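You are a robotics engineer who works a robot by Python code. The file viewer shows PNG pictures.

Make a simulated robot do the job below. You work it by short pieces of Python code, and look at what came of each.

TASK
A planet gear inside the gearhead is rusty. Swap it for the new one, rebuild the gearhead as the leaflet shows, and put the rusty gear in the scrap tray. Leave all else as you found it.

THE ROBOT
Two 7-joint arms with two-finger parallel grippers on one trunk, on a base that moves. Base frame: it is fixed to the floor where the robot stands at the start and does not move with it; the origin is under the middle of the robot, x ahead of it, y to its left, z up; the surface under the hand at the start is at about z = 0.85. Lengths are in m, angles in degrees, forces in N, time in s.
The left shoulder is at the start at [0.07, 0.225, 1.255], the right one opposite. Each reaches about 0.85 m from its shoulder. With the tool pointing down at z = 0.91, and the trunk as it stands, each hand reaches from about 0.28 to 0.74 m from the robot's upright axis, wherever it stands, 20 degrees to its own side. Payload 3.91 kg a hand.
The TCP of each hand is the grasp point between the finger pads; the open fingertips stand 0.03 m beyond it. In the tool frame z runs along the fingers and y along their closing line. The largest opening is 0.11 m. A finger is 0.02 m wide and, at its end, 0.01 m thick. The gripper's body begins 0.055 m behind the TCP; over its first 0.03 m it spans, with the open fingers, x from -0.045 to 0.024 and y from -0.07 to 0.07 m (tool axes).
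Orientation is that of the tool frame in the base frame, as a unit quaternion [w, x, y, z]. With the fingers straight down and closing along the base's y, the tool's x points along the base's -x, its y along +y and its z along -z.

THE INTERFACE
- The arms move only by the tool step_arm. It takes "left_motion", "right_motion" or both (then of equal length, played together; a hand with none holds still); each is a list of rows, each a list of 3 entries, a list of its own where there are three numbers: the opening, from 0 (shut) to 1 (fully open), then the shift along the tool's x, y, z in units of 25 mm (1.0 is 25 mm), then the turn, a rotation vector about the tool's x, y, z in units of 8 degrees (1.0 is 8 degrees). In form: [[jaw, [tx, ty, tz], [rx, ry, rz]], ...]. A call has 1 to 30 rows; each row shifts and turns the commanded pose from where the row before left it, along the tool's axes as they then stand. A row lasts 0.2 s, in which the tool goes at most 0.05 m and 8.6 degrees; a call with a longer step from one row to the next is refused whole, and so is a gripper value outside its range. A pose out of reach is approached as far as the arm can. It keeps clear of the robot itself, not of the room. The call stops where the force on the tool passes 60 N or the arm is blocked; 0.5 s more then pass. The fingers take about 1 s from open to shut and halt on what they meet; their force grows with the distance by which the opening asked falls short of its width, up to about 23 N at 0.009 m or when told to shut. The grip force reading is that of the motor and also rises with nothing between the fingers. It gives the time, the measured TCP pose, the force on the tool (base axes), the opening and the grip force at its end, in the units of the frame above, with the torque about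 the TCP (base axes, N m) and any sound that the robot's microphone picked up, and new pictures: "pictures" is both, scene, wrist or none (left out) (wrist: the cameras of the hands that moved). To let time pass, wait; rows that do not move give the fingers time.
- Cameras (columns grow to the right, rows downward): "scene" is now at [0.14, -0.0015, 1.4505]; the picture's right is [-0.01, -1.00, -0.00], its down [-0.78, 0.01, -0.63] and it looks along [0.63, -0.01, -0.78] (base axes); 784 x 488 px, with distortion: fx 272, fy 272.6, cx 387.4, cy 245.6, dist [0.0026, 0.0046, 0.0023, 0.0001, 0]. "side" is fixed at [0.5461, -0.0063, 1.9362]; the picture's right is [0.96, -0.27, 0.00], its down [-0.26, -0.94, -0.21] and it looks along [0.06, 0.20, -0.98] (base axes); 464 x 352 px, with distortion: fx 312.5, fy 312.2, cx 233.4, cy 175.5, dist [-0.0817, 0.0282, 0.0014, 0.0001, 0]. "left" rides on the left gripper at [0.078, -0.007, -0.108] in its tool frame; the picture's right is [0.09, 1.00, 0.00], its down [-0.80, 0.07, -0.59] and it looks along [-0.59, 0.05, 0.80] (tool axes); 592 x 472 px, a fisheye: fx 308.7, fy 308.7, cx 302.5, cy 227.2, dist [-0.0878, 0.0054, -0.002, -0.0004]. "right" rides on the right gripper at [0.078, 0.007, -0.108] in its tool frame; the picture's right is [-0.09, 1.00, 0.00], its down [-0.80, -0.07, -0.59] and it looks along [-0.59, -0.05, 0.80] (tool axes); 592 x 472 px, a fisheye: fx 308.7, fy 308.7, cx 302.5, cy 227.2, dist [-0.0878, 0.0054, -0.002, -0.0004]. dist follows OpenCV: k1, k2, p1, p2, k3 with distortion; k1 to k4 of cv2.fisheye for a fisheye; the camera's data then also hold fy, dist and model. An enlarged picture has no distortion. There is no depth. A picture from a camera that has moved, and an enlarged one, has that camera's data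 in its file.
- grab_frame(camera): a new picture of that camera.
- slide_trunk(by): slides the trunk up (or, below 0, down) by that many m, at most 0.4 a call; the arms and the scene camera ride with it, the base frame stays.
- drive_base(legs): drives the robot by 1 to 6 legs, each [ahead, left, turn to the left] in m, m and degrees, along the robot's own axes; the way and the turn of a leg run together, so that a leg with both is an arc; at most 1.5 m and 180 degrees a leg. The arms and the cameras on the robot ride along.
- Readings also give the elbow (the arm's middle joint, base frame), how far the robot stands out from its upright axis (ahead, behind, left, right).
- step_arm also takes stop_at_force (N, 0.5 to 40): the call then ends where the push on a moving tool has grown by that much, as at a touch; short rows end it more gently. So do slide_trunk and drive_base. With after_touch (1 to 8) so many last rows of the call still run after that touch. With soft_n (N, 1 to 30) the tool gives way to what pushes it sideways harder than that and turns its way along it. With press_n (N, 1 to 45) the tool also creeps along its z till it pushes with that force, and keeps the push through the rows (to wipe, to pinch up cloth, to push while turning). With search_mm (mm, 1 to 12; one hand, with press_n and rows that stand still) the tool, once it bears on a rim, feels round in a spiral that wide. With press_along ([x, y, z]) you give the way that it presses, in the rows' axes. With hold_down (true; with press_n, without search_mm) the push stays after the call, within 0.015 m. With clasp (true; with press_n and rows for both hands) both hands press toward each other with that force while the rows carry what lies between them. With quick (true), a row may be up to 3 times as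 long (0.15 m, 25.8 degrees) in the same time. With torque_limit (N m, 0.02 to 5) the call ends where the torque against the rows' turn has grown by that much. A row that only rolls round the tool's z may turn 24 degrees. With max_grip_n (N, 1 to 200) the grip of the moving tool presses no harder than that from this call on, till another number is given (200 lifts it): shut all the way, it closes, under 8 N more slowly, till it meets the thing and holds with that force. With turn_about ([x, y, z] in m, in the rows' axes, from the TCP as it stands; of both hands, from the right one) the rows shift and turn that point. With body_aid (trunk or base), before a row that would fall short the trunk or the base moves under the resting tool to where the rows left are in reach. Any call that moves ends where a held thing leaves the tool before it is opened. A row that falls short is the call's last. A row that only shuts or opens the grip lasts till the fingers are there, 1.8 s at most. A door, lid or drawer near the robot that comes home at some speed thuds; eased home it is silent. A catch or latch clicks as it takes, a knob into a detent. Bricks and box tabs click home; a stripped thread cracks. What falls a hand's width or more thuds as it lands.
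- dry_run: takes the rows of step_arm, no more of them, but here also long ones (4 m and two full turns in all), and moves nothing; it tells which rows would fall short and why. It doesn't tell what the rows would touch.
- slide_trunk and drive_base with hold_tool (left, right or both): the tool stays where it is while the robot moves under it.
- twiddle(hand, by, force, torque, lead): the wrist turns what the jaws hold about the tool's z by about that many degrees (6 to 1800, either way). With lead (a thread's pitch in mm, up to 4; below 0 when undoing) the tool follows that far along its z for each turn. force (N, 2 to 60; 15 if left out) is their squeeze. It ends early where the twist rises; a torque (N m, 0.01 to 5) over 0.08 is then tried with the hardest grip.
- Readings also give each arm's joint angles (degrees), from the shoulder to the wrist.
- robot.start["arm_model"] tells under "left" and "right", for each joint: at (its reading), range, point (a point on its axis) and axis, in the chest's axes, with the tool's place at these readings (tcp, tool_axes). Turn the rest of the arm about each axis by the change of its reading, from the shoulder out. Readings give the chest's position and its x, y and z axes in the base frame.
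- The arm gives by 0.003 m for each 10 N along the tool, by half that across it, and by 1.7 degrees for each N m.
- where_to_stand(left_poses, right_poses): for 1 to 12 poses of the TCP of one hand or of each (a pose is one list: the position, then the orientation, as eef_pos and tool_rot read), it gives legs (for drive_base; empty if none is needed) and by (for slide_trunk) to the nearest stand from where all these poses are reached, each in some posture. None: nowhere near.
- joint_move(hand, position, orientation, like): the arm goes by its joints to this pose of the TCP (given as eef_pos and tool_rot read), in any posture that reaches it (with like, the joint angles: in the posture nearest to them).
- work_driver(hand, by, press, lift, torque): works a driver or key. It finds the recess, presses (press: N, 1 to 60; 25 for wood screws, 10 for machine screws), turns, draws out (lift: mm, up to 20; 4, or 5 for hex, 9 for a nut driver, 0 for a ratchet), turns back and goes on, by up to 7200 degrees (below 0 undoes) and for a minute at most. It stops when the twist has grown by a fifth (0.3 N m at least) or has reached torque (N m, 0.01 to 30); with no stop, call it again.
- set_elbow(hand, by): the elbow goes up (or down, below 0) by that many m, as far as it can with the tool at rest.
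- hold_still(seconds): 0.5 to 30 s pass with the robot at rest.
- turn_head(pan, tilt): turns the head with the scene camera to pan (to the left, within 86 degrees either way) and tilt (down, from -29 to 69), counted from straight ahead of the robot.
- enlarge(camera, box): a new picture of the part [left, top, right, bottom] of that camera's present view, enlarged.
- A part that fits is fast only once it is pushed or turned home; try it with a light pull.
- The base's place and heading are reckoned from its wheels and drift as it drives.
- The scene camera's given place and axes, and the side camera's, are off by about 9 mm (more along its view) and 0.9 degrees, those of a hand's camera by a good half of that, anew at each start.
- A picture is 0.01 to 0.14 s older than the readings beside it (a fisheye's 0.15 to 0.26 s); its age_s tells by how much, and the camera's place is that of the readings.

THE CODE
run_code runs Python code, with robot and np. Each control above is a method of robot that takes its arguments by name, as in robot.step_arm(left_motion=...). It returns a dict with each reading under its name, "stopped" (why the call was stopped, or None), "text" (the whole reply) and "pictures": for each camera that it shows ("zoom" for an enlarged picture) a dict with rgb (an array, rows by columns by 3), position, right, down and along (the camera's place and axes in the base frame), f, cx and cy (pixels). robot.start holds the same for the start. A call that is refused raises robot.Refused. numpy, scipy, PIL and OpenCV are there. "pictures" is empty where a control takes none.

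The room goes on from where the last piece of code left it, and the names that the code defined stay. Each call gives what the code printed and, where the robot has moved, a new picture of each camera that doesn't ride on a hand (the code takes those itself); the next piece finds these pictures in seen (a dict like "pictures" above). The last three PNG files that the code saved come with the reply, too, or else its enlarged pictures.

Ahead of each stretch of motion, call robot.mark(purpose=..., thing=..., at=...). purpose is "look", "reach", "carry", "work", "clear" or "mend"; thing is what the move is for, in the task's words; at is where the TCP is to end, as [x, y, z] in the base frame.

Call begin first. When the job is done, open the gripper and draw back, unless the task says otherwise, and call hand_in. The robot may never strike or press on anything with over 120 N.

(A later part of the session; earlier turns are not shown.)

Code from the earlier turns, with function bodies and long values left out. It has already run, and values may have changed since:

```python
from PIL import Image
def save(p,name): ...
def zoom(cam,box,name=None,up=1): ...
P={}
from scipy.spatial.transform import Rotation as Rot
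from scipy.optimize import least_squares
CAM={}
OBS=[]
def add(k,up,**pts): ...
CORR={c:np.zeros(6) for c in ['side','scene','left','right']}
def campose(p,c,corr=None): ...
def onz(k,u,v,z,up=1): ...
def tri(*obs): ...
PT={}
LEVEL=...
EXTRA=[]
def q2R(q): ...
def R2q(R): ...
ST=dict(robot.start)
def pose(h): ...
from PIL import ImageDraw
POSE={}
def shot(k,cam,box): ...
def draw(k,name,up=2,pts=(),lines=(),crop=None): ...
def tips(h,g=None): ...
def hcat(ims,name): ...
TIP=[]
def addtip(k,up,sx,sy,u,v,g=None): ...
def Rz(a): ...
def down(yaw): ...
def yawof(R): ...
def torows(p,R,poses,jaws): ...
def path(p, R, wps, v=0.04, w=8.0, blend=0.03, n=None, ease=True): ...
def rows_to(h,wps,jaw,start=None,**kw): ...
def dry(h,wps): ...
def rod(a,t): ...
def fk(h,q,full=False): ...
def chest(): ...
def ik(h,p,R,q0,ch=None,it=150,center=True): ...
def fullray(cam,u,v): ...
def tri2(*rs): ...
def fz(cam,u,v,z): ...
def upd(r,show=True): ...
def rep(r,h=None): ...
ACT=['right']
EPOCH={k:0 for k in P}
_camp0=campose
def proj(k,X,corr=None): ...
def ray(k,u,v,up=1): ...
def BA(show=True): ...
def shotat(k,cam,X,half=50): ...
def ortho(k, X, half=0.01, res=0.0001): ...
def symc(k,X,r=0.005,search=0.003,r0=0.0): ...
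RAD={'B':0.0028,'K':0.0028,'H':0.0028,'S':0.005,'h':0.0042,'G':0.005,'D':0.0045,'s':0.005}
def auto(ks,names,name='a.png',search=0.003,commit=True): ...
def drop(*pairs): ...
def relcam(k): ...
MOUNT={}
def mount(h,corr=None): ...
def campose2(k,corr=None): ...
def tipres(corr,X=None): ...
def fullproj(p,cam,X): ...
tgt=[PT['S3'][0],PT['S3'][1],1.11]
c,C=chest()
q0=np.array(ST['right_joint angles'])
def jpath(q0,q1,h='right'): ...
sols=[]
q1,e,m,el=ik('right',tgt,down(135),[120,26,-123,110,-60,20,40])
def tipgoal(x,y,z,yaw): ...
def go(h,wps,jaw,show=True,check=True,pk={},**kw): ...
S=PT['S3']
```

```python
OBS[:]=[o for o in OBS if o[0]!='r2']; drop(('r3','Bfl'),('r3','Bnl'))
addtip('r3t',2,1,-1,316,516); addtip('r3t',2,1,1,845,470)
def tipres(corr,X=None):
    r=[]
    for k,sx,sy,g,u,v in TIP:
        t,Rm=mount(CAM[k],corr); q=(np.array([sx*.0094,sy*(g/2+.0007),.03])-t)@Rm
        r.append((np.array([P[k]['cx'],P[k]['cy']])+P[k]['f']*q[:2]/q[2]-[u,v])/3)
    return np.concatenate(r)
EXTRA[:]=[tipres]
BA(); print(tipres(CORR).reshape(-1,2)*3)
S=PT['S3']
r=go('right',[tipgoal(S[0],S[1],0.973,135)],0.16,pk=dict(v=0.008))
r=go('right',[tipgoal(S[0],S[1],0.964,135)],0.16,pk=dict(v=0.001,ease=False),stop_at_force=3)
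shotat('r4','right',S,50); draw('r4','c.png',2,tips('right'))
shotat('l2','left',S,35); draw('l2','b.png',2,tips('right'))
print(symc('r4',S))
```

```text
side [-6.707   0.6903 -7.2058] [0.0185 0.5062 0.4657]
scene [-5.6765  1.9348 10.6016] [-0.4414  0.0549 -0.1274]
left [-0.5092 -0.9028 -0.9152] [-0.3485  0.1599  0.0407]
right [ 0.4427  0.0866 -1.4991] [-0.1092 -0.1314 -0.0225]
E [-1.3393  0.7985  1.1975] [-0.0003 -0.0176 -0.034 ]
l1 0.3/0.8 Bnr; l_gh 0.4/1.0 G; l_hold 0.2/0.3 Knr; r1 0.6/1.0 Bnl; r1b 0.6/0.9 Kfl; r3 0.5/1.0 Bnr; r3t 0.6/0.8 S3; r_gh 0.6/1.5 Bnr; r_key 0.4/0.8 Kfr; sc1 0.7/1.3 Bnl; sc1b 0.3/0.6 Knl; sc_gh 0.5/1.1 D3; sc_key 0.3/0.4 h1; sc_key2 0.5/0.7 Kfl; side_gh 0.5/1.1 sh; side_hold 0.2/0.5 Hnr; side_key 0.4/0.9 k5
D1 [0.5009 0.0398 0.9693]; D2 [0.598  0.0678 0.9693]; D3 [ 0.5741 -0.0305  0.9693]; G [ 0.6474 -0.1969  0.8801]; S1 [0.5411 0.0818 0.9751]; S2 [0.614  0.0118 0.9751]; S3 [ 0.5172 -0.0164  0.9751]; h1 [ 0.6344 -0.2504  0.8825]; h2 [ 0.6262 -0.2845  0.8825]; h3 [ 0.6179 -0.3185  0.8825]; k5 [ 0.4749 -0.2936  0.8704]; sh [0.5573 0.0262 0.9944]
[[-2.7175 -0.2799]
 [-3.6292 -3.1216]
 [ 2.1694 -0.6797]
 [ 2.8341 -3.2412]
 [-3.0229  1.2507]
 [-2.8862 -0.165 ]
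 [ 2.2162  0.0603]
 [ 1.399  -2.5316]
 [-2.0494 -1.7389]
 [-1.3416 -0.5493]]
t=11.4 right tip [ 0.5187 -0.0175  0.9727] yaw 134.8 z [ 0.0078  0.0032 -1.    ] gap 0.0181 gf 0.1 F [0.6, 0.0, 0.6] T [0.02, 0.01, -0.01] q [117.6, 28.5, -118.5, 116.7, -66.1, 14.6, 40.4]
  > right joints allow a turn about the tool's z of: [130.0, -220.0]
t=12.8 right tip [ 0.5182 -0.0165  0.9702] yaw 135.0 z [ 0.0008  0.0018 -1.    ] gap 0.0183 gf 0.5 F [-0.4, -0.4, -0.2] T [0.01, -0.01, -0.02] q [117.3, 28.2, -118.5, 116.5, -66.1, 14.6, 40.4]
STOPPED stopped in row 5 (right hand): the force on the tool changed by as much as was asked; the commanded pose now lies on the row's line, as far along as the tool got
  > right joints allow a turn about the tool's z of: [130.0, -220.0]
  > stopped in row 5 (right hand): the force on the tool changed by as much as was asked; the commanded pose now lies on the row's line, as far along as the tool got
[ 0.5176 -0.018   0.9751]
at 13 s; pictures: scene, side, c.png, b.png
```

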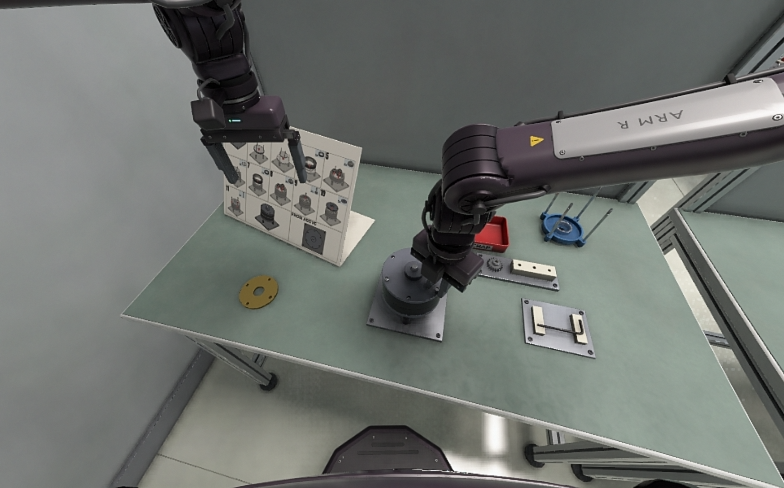

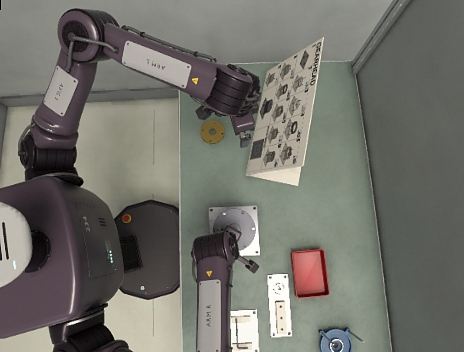

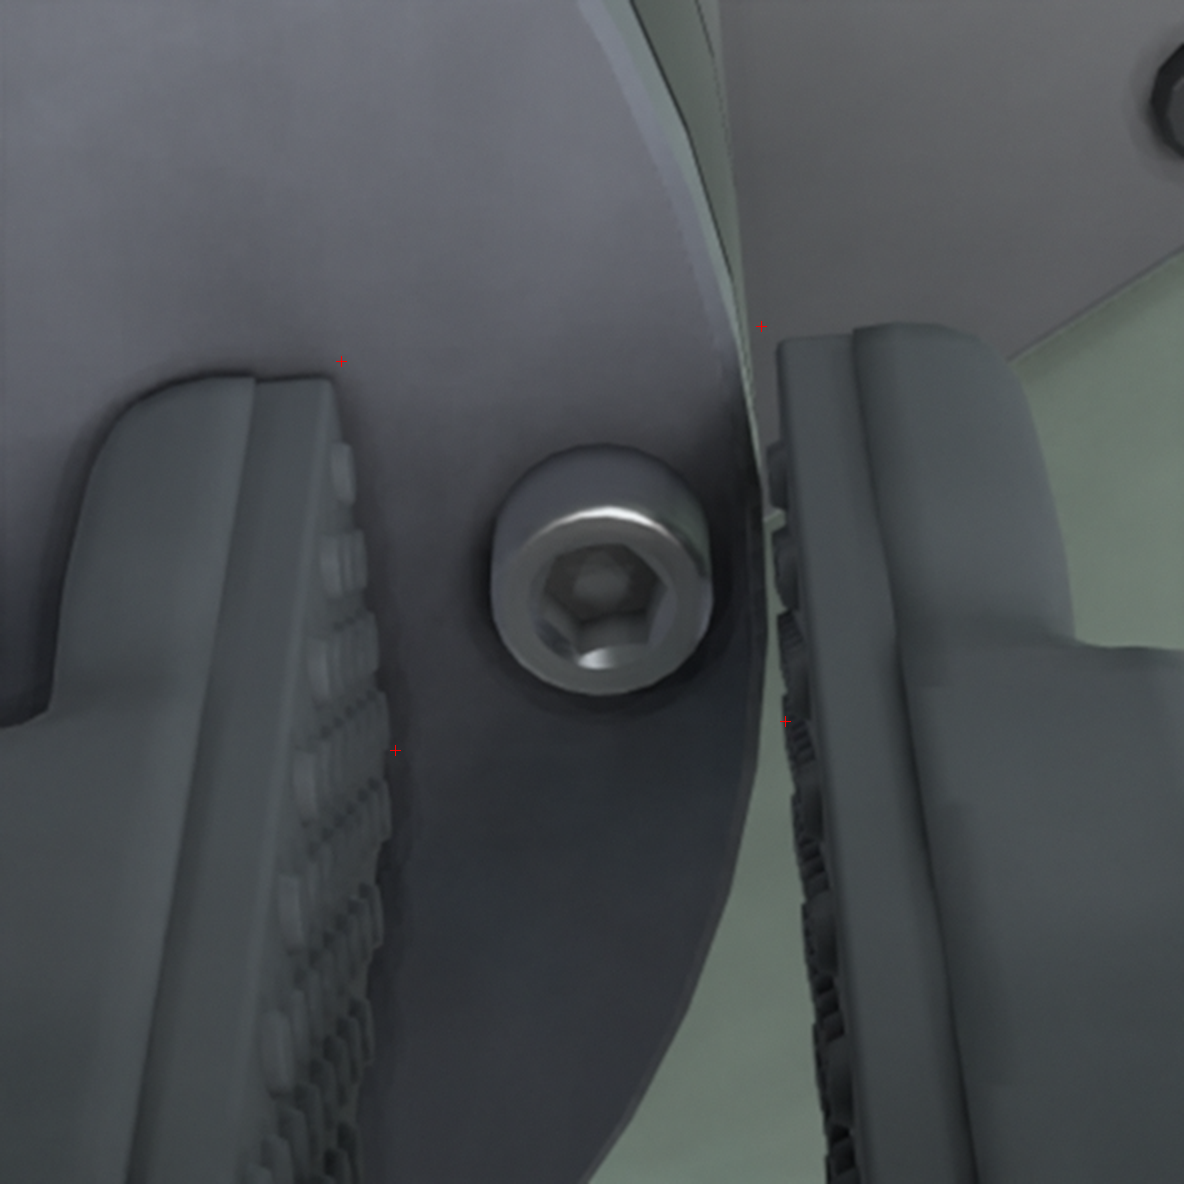

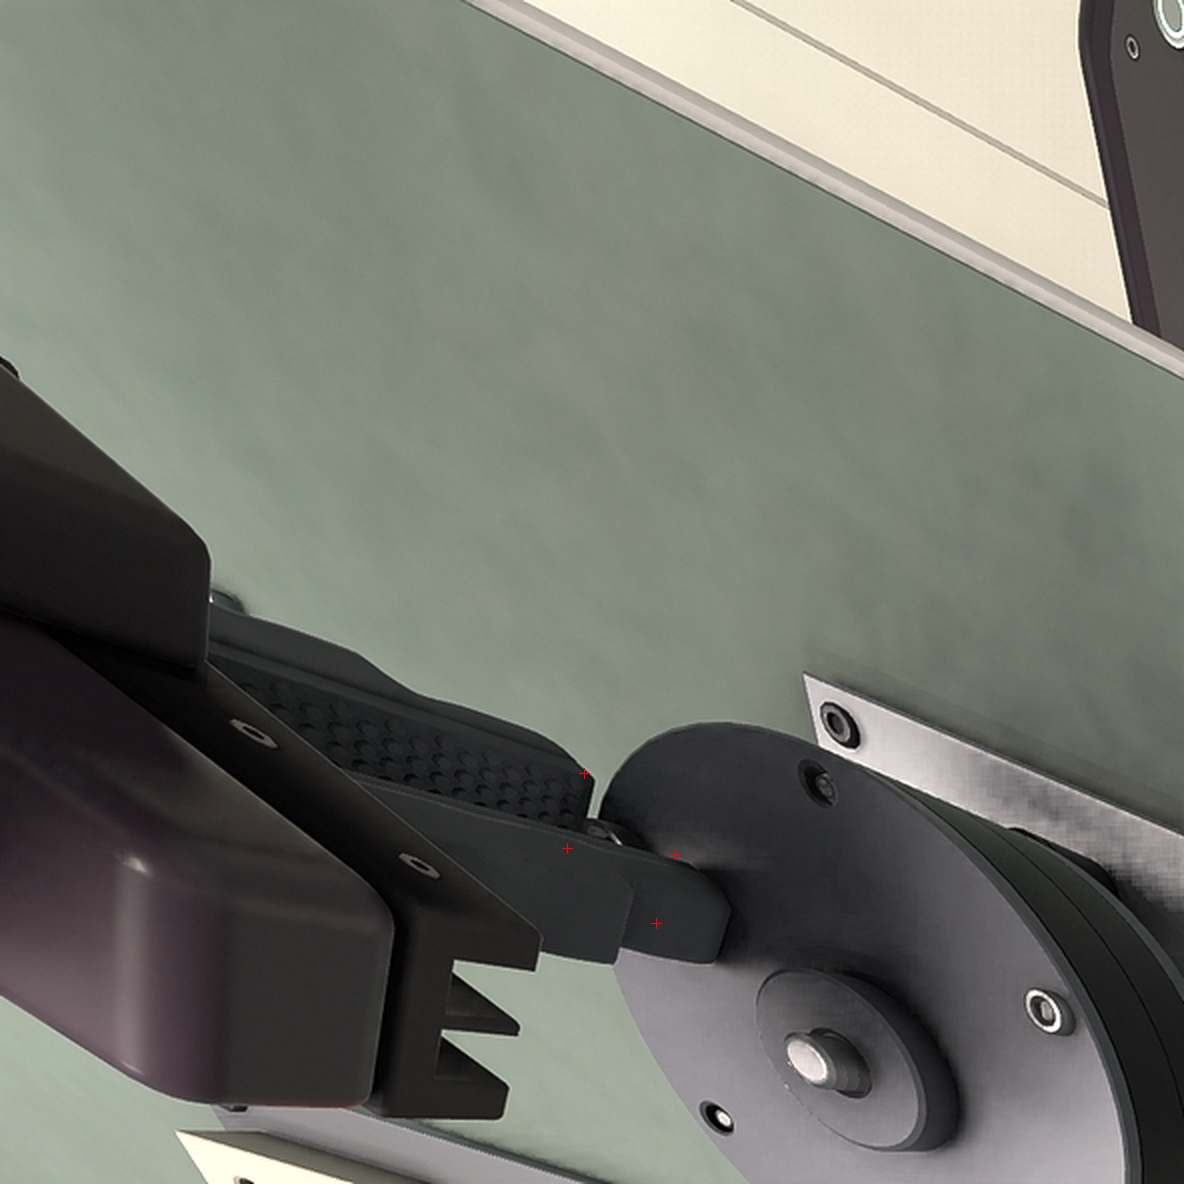

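```python
def intool(k,X): p,R=POSE[k]; return R.T@(np.array(X)-p)
for k in('r_f1','r1','r2','r3','r4'): relcam(k)
c,C=chest(); t,R=fk('right',ST['right_joint angles']); print('fk',c+C@t,(C@R)[:,2],pose('right')[0])
shotat('r4w','right',[0.55,0.0,0.95],130)
auto(['r4w'],['S1','S2','S3','Bnr','Bfr','sh','D2','D3'],commit=False)
draw('r4w','b.png',2)
for z in(0.975,0.976): X=symc('r4',[S[0],S[1],z]); print(X,intool('r4',X))
r=robot.grab_frame(camera='right'); print(r.keys())
```

```text
r_f1 [ 0.0743  0.0086 -0.1114] [-27.5475 -30.0269  91.4106] [ 0.3175 -0.1989  1.2927] [ 0.392  -0.2076  1.1814]
r1 [ 0.0748  0.0062 -0.1102] [-27.4414 -30.0684  91.4283] [ 0.4246 -0.12    1.2913] [ 0.4994 -0.1263  1.1811]
r2 [ 0.0804  0.0061 -0.11  ] [-27.8089 -30.1293  91.5606] [ 0.5443 -0.0657  1.1948] [0.4895 0.0322 1.1173]
r3 [ 0.0792  0.0057 -0.109 ] [-27.5279 -30.09    91.4035] [ 0.5691 -0.0768  1.1314] [ 0.5172 -0.017   1.0223]
r4 [ 0.0791  0.0046 -0.1104] [-27.4295 -30.1157  91.5998] [ 0.5708 -0.076   1.1105] [ 0.5182 -0.0166  1.0002]
fk [ 0.5145 -0.016   1.0027] [ 0.0053  0.0012 -1.    ] [ 0.5182 -0.0166  1.0002]
[ 0.5176 -0.0179  0.975 ] [0.0005 0.0014 0.0252]
[ 0.518  -0.0184  0.976 ] [0.0011 0.0015 0.0242]
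dict_keys(['stopped', 'text', 'taken', 'pictures'])
at 13 s; pictures: a.png, b.png
```

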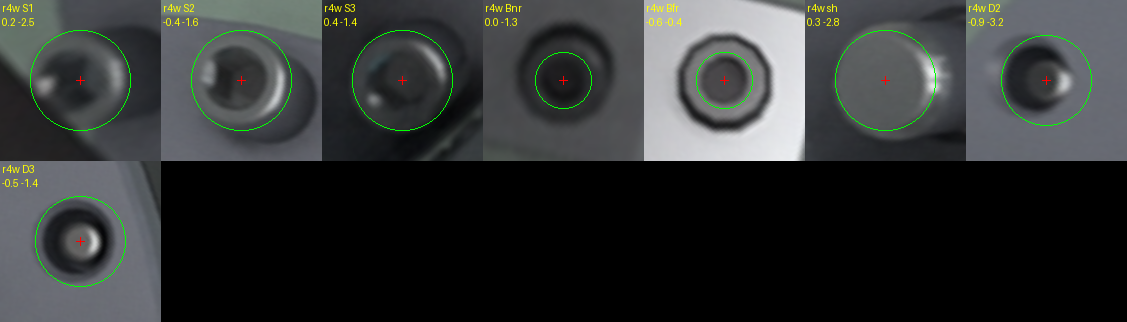

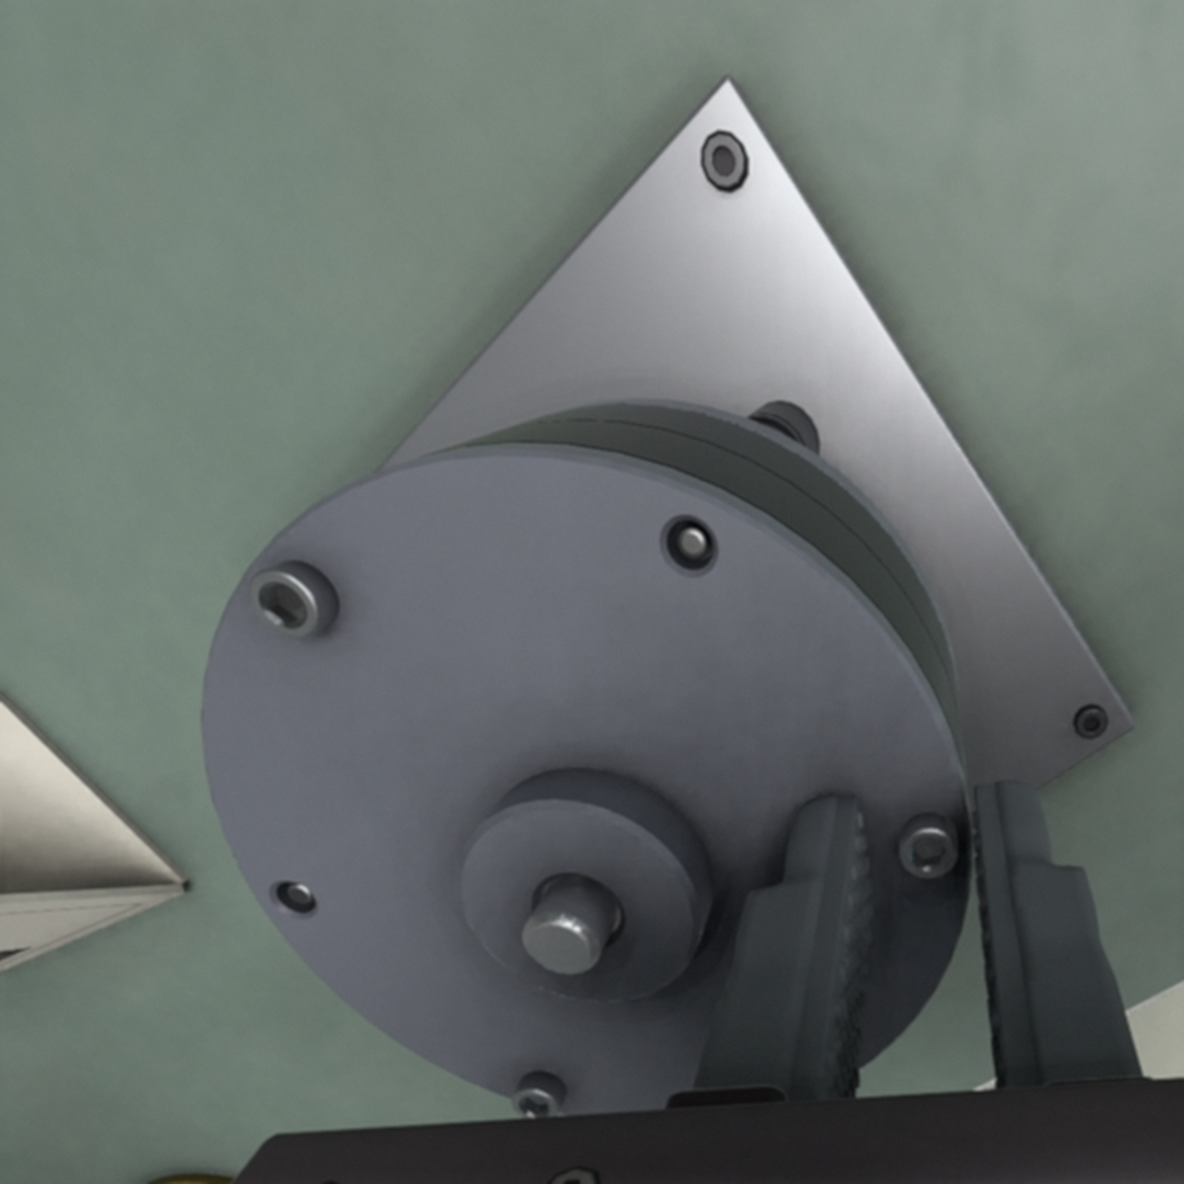

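```python
def step(h,rows,show=True,**kw):
    r=upd(robot.step_arm(**{h+'_motion':rows},**kw),show=False)
    if show: rep(r,h)
    return r
def rep(r,h=None):
    for h in ([h] if h else ACT):
        p,R=pose(h)
        print('t=%.1f'%ST['time'],h,'tip',p+R[:,2]*.03,'yaw %.1f'%yawof(R),'z',R[:,2],'gap',ST[h+'_finger_gap'],'gf',ST[h+'_gripper_force'],'F',ST[h+'_ft_force'],'T',ST[h+'_wrist_torque'],'q',np.round(ST[h+'_joint angles']).astype(int))
    known=('time','left_','right_','trunk','robot x','stands','chest','head pan','right joints allow','left joints allow')
    for l in r['text'].split('\n'):
        if not l.startswith(known) or 'mean' in l: print('  >',l)
Z=[0,0,0]
def mm(x=0,y=0,z=0): return [x/25,y/25,z/25]
def dg(x=0,y=0,z=0): return [x/8,y/8,z/8]
robot.mark(purpose='work',thing='gearhead cover screw',at=[0.5175,-0.018,1.001])
r=step('right',[[0.16,mm(0.7,1.4,-0.6),Z],[0,Z,Z]])
shotat('r5','right',S,40)
r=step('right',[[0,Z,dg(z=-2)]]*10,torque_limit=0.12)
shotat('r6','right',S,40)
hcat([draw('r5',None,1.2),draw('r6',None,1.2)],'a.png')
```

```text
t=13.9 right tip [ 0.5191 -0.017   0.9711] yaw 135.0 z [ 0.0026  0.0011 -1.    ] gap 0.0089 gf 22.8 F [2.2, 0.9, -0.5] T [0.05, -0.02, 0.02] q [ 117   29 -118  117  -66   14   40]
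t=16.6 right tip [ 0.5192 -0.0167  0.9711] yaw 154.9 z [ 0.0024  0.0015 -1.    ] gap 0.009 gf 22.8 F [2.0, 1.4, 2.1] T [0.04, -0.05, -0.06] q [ 119   28 -120  117  -65   15   21]
at 17 s; pictures: scene, side, a.png
```

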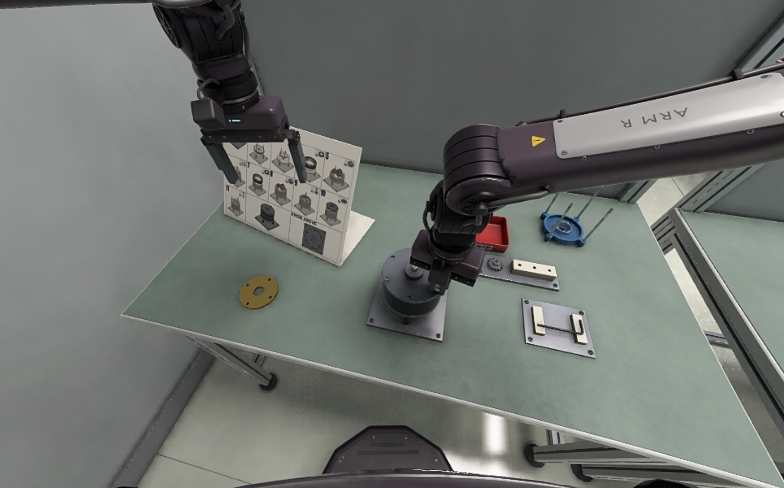

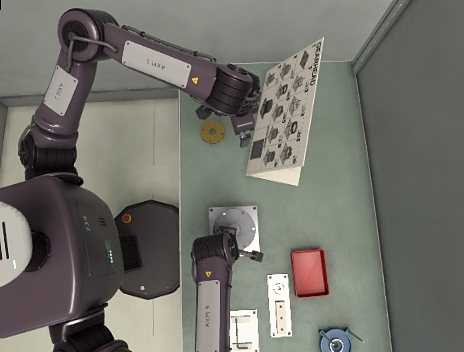

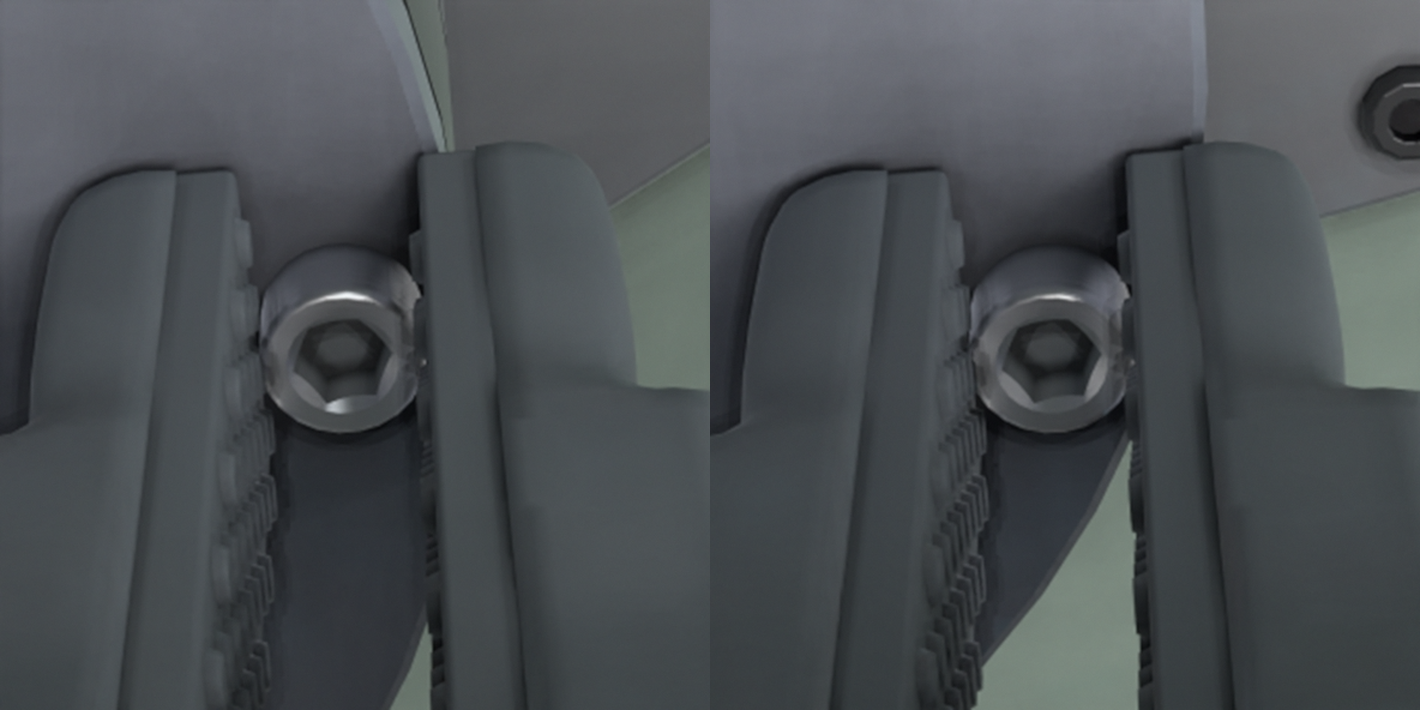

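```python
r=upd(robot.twiddle(hand='right',by=-720,force=20,lead=-1.0))
shotat('r7','right',S,40); shotat('l3','left',S,30)
hcat([draw('r7',None,1.2),draw('l3',None,1.2)],'a.png')
```

```text
t=62.7 right tip [ 0.5172 -0.0163  0.9737] yaw -24.6 z [-0.0134 -0.0053 -0.9999] gap 0.0157 gf 0.0 F [-0.2, 0.6, 0.0] T [0.0, -0.05, 0.01] q [ 108   31 -108  115  -76   11 -163]
  > left_mean force: [-0.16, -0.07, 0.01]
  > right_mean force: [-0.15, -0.15, -0.4]
  > fingers rolled: -720.0
  > strokes: 5
at 63 s; pictures: scene, side, a.png
```

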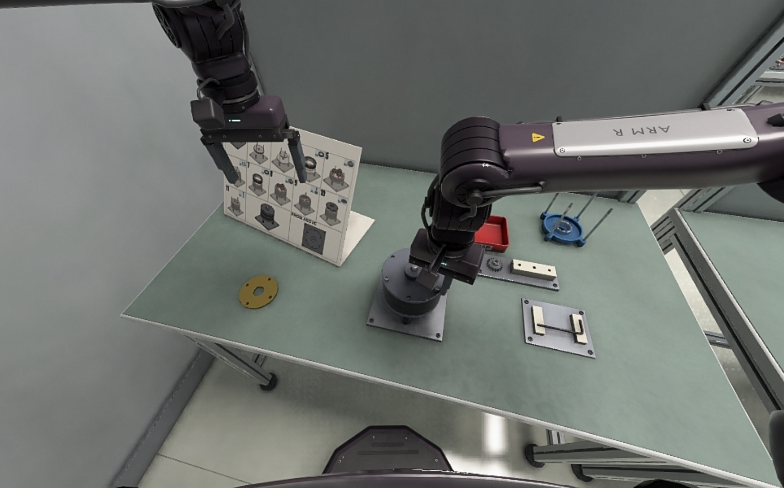

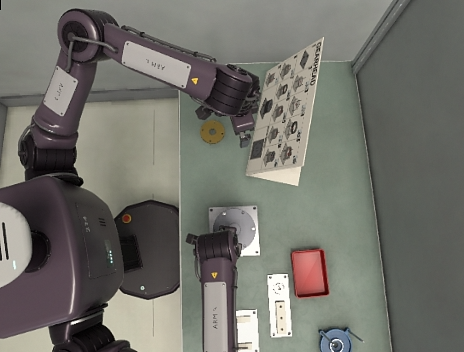

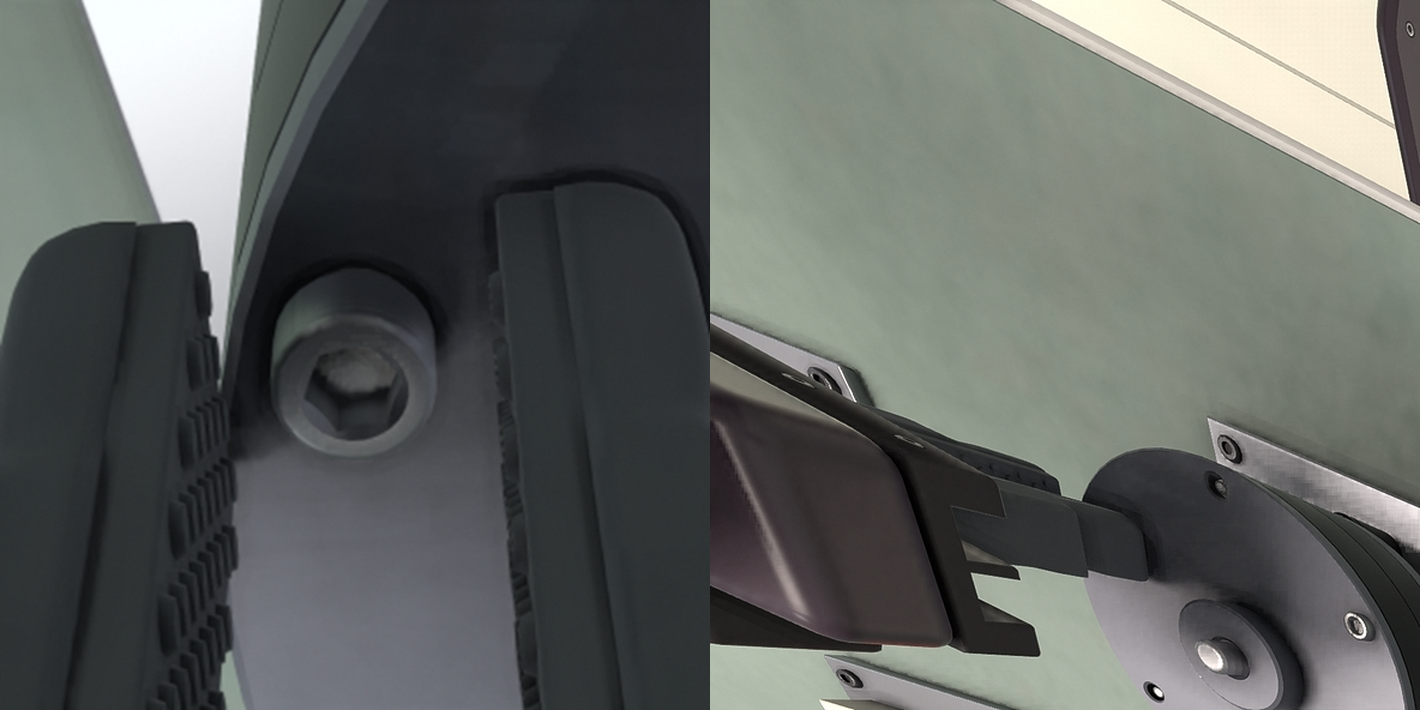

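```python
STOP={}
for k in P:
    if CAM[k]=='side': continue
    STOP[k]=(CAM[k],)+tuple(np.round(POSE[k][0] if CAM[k] in MOUNT else P[k]['position'],4))
SC={}
def shot(k,cam,box):
    P[k]=zoom(cam,box); CAM[k]=cam
    if cam in MOUNT: POSE[k]=pose(cam)
    if cam!='side': STOP[k]=(cam,)+tuple(np.round(POSE[k][0] if cam in MOUNT else P[k]['position'],4))
    return P[k]
def truepose(k,corr=None):
    x=(SC if corr is None else corr).get(STOP[k],np.zeros(6)); p,R=POSE[k]
    return p+x[:3],Rot.from_rotvec(x[3:]).as_matrix()@R
def campose2(k,corr=None):
    corr={**CORR,**SC} if corr is None else corr
    if CAM[k] in MOUNT:
        t,Rm=mount(CAM[k],corr); p,R=truepose(k,corr); o,R=p+R@t,R@Rm
    else:
        o,R=_camp0(P[k],CAM[k],corr)
        if k in STOP: x=corr.get(STOP[k],np.zeros(6)); o=o+x[:3]; R=Rot.from_rotvec(x[3:]).as_matrix()@R
    if CAM[k]!='side' and EPOCH.get(k,1)==0:
        E=Rot.from_rotvec(corr['E'][3:]).as_matrix(); o=E@o+corr['E'][:3]; R=E@R
    return o,R
def intool(k,X): p,R=truepose(k); return R.T@(np.array(X)-p)
SIG=np.array([.0007]*3+[.002]*3)
def pxs(k): return max(0.6,P[k]['f']*0.0006)
def BA(show=True):
    names=sorted({o[1] for o in OBS}); ks=sorted({o[0] for o in OBS}); stops=sorted({STOP[k] for k in ks if k in STOP})
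    cams=list(CORR)+stops; nc=6*len(cams); al={**CORR,**SC}
    x0=np.concatenate([al.get(c,np.zeros(6)) for c in cams]+[PT.get(n,np.array([.5,-.1,.87])) for n in names])
    grp={k:([names.index(o[1]) for o in OBS if o[0]==k],np.array([o[2:] for o in OBS if o[0]==k])) for k in ks}
    def res(x,raw=False):
        corr={c:x[6*i:6*i+6] for i,c in enumerate(cams)}; X=x[nc:].reshape(-1,3); r=[];rr={}
        for k in ks:
            e=proj(k,X[grp[k][0]],corr)-grp[k][1]; rr[k]=e; r.append(e.ravel()/pxs(k))
        if raw: return rr
        for c in cams:
            if c=='E': r.append(corr[c]/[.005,.005,.0003,.0003,.0003,.005]); continue
            if c in stops: r.append(corr[c]/SIG); continue
            s=(0.006,0.009) if c in('side','scene') else (0.003,0.005)
            r.append(corr[c][:3]/s[0]); r.append(corr[c][3:]/s[1])
        for g in LEVEL:
            z=X[[names.index(n) for n in g if n in names],2]; r.append((z-z.mean())/0.0001)
        for f in EXTRA: r.append(np.atleast_1d(f(corr,dict(zip(names,X)))))
        return np.concatenate(r)
    s=least_squares(res,x0,loss='soft_l1',f_scale=2,x_scale=0.001,max_nfev=20)
    for i,c in enumerate(cams): (CORR if c in CORR else SC)[c]=s.x[6*i:6*i+6]
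    for n,X in zip(names,s.x[nc:].reshape(-1,3)): PT[n]=X
    if show:
        for c in cams: print(c if c in CORR else [k for k in STOP if STOP[k]==c][0],(al:={**CORR,**SC})[c][:3]*1000,np.degrees(al[c][3:]))
        print('; '.join('%s %.1f/%.1f %s'%(k,np.sqrt((e**2).mean()),abs(e).max(),names[grp[k][0][abs(e).max(1).argmax()]]) for k,e in res(s.x,True).items()))
        print('; '.join('%s %s'%(n,PT[n]) for n in names if n[0] not in 'BHK'))
auto(['r4w'],['S1','S2','S3','Bnr','Bfr'],name='c.png')
shotat('r7w','right',[0.53,0.02,0.93],130)
auto(['r7w'],['S1','S2','Bnr','Bnl','Bfr'],search=0.004)
draw('r7w','b.png',2)
```

```text
at 63 s; pictures: c.png, a.png, b.png
```

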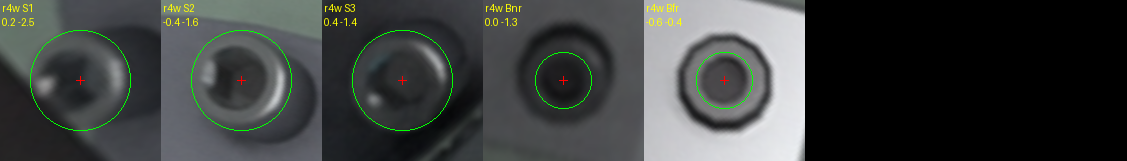

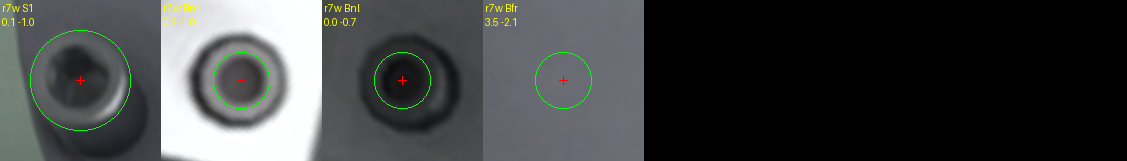

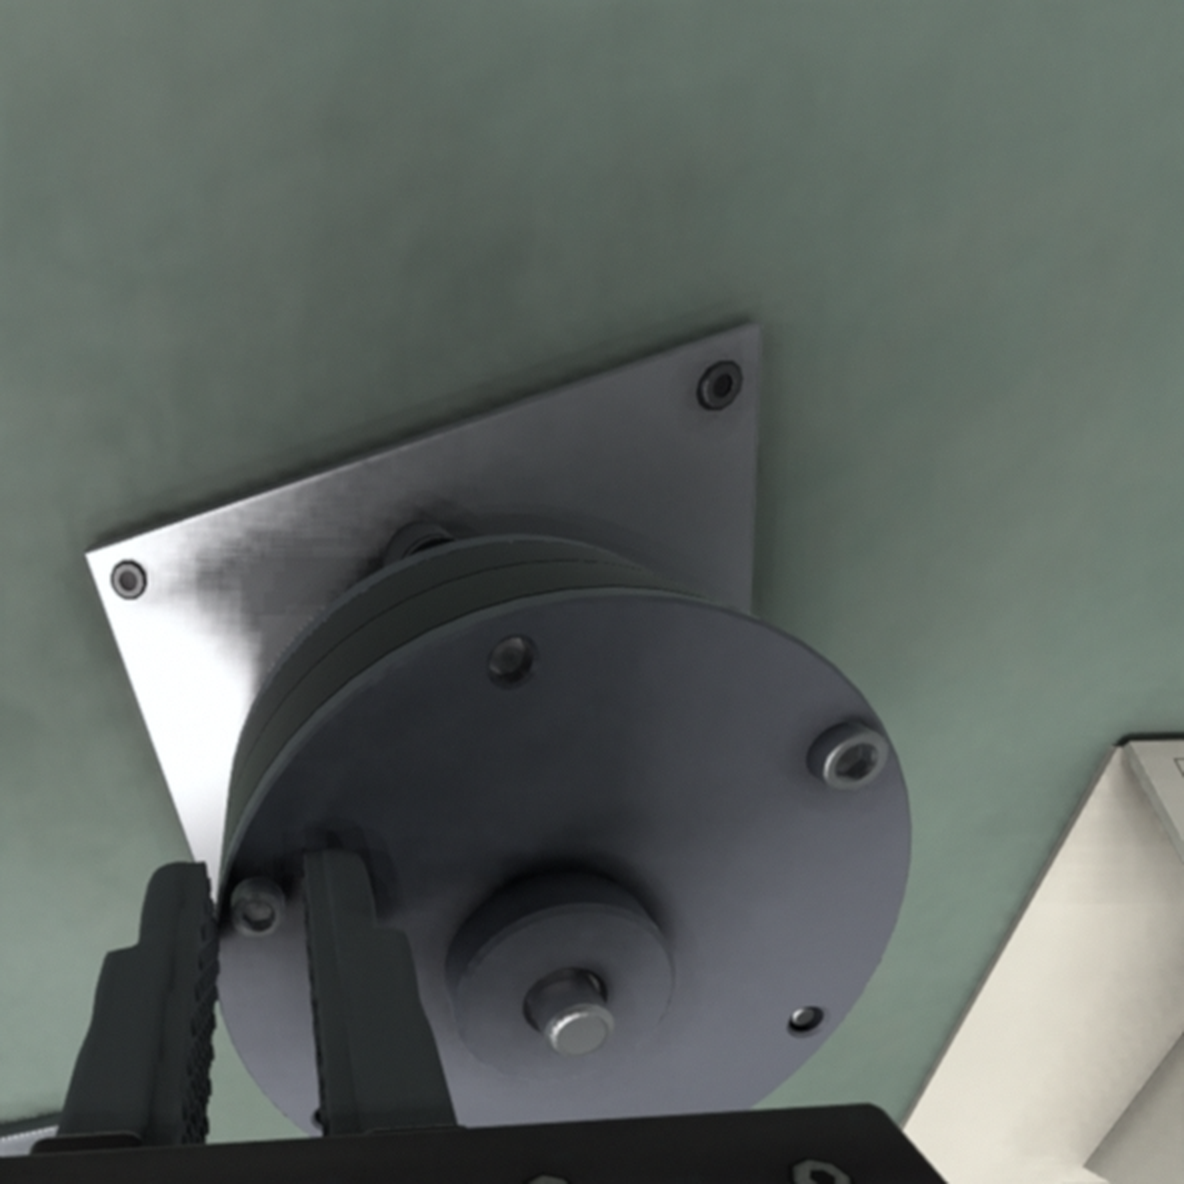

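```python
drop(('r7w','Bfr'))
EXTRA[:]=[tipres]
BA()
def height(k,X,r=0.005,z0=None):
    # height at which the ray through the seen centre passes the vertical line through X
    Y=symc(k,[X[0],X[1],X[2] if z0 is None else z0],r,0.004); o,_=campose2(k); d=Y-o
    t=((np.array(X[:2])-o[:2])@d[:2])/(d[:2]@d[:2]); Q=o+t*d; return Q
S=PT['S3']; Q=height('r7',S); print(Q,Q-S,intool('r7',Q)); print('true tip',truepose('r7')[0]+truepose('r7')[1][:,2]*.03,truepose('r4')[0]+truepose('r4')[1][:,2]*.03)
```

```text
side [-4.0078  1.7157 -5.9904] [0.0323 0.329  0.4387]
scene [-2.9292  0.2364  8.6323] [-0.5972 -0.1864 -0.2029]
left [-0.4767 -0.216  -1.3668] [-0.1151  0.1391 -0.0169]
right [ 0.3055  0.3617 -1.9526] [ 0.0038 -0.1069 -0.0665]
E [-0.7117 -0.2773  0.0736] [ 0.     -0.0033  0.0394]
l_gh [-0.1192 -0.0497  0.169 ] [-0.0162 -0.0221 -0.0065]
l1 [ 0.5535  0.27   -0.3389] [ 0.0511 -0.0064  0.006 ]
r0 [0.1654 0.0225 0.3056] [ 0.0604 -0.0128  0.0021]
r1 [ 0.6857 -0.6059 -0.323 ] [-0.0277 -0.0109  0.0069]
r3 [-0.6253 -0.3617 -0.295 ] [-0.0337 -0.044   0.0153]
r7 [-0.148   0.1434 -0.2082] [-0.0431 -0.0181  0.0111]
r4 [-0.4823  0.5478  0.7809] [ 0.0323 -0.005  -0.0191]
sc_gh [-0.0594  0.0217 -0.0686] [-0.028  -0.0032 -0.0099]
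sc1 [ 0.1179  0.0162 -0.0077] [0.0292 0.029  0.0233]
l1 0.1/0.2 S3; l_gh 0.3/0.9 G; l_hold 0.2/0.5 Kfr; r1 0.3/0.6 S3; r1b 0.1/0.2 Knr; r3 0.2/0.3 Bnr; r3t 0.1/0.2 S3; r4w 0.1/0.2 S1; r7w 0.1/0.2 Bnl; r_gh 0.3/0.6 Bnr; r_key 0.2/0.4 Knr; sc1 0.2/0.5 Bnl; sc1b 0.1/0.1 Hnl; sc_gh 0.4/1.0 D3; sc_key 0.2/0.3 h1; sc_key2 0.4/0.7 k5; side_gh 0.4/1.0 sh; side_hold 0.2/0.5 Hnr; side_key 0.2/0.5 k5
D1 [0.5007 0.0391 0.9694]; D2 [0.5975 0.0674 0.9694]; D3 [ 0.5739 -0.0309  0.9694]; G [ 0.6468 -0.1966  0.8805]; S1 [0.5408 0.0813 0.975 ]; S2 [0.6138 0.0115 0.9751]; S3 [ 0.517  -0.0169  0.975 ]; h1 [ 0.6339 -0.25    0.883 ]; h2 [ 0.6257 -0.284   0.883 ]; h3 [ 0.6175 -0.318   0.883 ]; k5 [ 0.4746 -0.2932  0.8722]; sh [0.5573 0.0256 0.9942]
[ 0.5171 -0.0166  0.9759] [0.0002 0.0003 0.0009] [-0.0003 -0.0005  0.0275]
true tip [ 0.5171 -0.0161  0.9735] [ 0.5177 -0.016   0.971 ]
at 63 s; pictures: none, as the robot has not moved
```

```python
import time
t0=time.time()
p,R=truepose('r7'); Q=np.array([S[0],S[1],0.9720+0.03])
ro=torows(p,R,[(Q,down(yawof(R)))],[0.17])
r=step('right',ro+[[0.17,Z,dg(z=a)] for a in [10,20]+[24]*11+[16,6]])
shotat('r8','right',S,40)
r=step('right',[[0,Z,Z]])
shotat('r9','right',S,40)
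print(time.time()-t0)
hcat([draw('r8',None,1.2),draw('r9',None,1.2)],'a.png')
```

```text
t=66.4 right tip [ 0.5166 -0.0162  0.972 ] yaw 19.3 z [ 0.0046 -0.0033 -1.    ] gap 0.019 gf 0.2 F [0.5, 0.6, -0.7] T [0.02, -0.01, 0.02] q [ 112   30 -112  116  -72   12  155]
t=67.1 right tip [ 0.5183 -0.0163  0.9711] yaw 19.2 z [ 0.0043 -0.0013 -1.    ] gap 0.0086 gf 23.1 F [0.7, -2.3, 0.8] T [0.01, -0.04, -0.02] q [ 112   30 -112  116  -72   12  155]
  > left_mean force: [0.21, 0.18, -0.09]
  > right_mean force: [0.43, -0.66, 0.27]
6.843131065368652
at 67 s; pictures: scene, side, a.png
```

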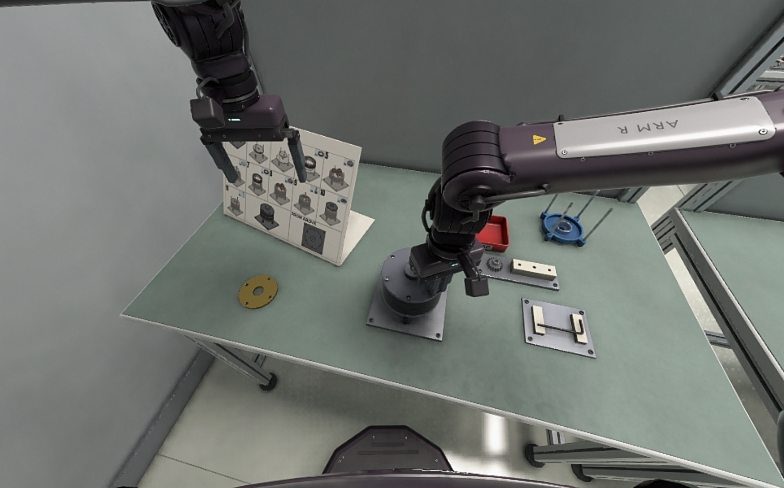

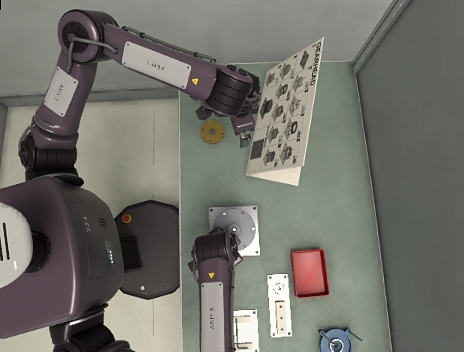

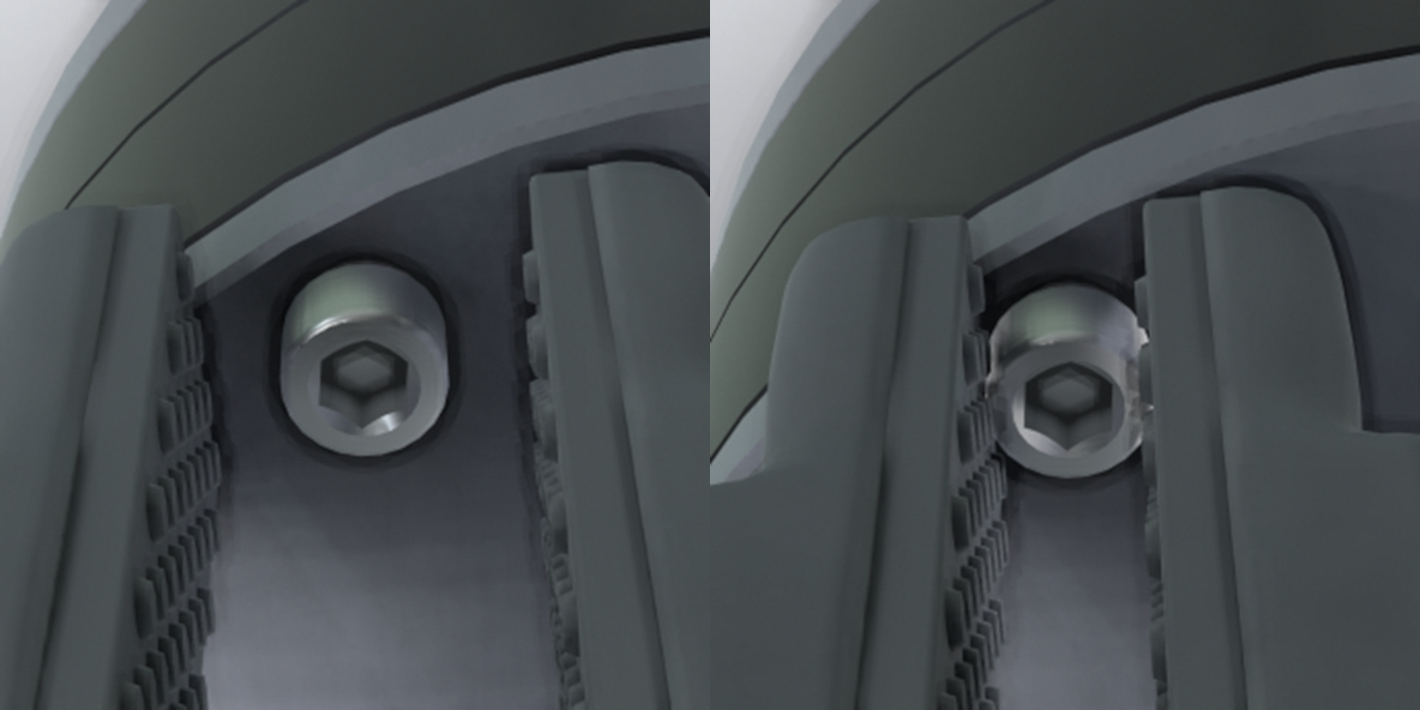

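```python
STROKE=[10,20]+[24]*11+[16,6]
r=step('right',[[0,mm(z=-0.5),dg(z=-4)]]+[[0,Z,dg(z=-a)] for a in [12,20]+[24]*11+[12]]+[[0,mm(z=-0.4),dg(z=-4)]])
shotat('r10','right',S,40); shotat('r10w','right',[0.53,0.02,0.93],130)
def locate(k,names,search=0.003,name='c.png',show=True):
    ks=[k] if isinstance(k,str) else k; obs=[]; tiles=[]
    for k in ks:
      for n in names:
        uv=proj(k,PT[n]); H,W=P[k]['rgb'].shape[:2]
        if not(12<uv[0]<W-12 and 12<uv[1]<H-12): continue
        X=symc(k,PT[n],RAD[n[0]],search); obs.append((k,n,proj(k,X)))
        t=Image.fromarray(ortho(k,X,0.008)); d=ImageDraw.Draw(t); rr=RAD[n[0]]*1e4; d.ellipse([80-rr,80-rr,80+rr,80+rr],outline='lime'); d.text((2,2),n,fill='yellow'); tiles.append(t)
    if name and tiles: hcat(tiles,name)
    st=STOP[ks[0]]; al={**CORR,**SC}
    def res(x,use):
        al[st]=x; return np.concatenate([x/SIG]+[(proj(k,PT[n],al)-uv)/pxs(k) for k,n,uv in use])
    s=least_squares(res,np.zeros(6),args=(obs,),x_scale=0.001,loss='cauchy',f_scale=1.5)
    e=np.linalg.norm(s.fun[6:].reshape(-1,2),axis=1); good=[o for o,a in zip(obs,e) if a<2.5]
    s=least_squares(res,s.x,args=(good,),x_scale=0.001); SC[st]=s.x
    if show:
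        msg='locate %s corr %s %s'%(ks[0],(s.x[:3]*1000).round(1),np.degrees(s.x[3:]).round(2))+' '+' '.join('%s:%.1f'%(o[1],a) for o,a in zip(obs,e))
        if CAM[ks[0]] in MOUNT: p,R=truepose(ks[0]); msg+=' tip %s z %s'%(p+R[:,2]*.03,R[:,2])
        print(msg)
    return good
locate('r10w',['S1','Bnr','Bnl'])
Q=height('r10',S); print(Q,Q-S,intool('r10',Q))
hcat([draw('r9',None,1.2),draw('r10',None,1.2)],'a.png')
```

```text
t=70.8 right tip [ 0.5172 -0.0168  0.9732] yaw -24.2 z [ 0.0028  0.0035 -1.    ] gap 0.0086 gf 23.2 F [-0.3, -0.7, -0.8] T [0.02, -0.02, -0.01] q [ 128   22 -131  118  -52   20 -156]
locate r10w corr [ 0.4 -0.  -0.8] [ 0.12  0.02 -0.39] S1:0.2 Bnr:0.6 Bnl:0.1 tip [ 0.5175 -0.0168  0.9724] z [ 0.0025  0.0056 -1.    ]
[ 0.5171 -0.0167  0.978 ] [0.0002 0.0003 0.0029] [ 0.0004 -0.      0.0245]
at 71 s; pictures: scene, side, c.png, a.png
```

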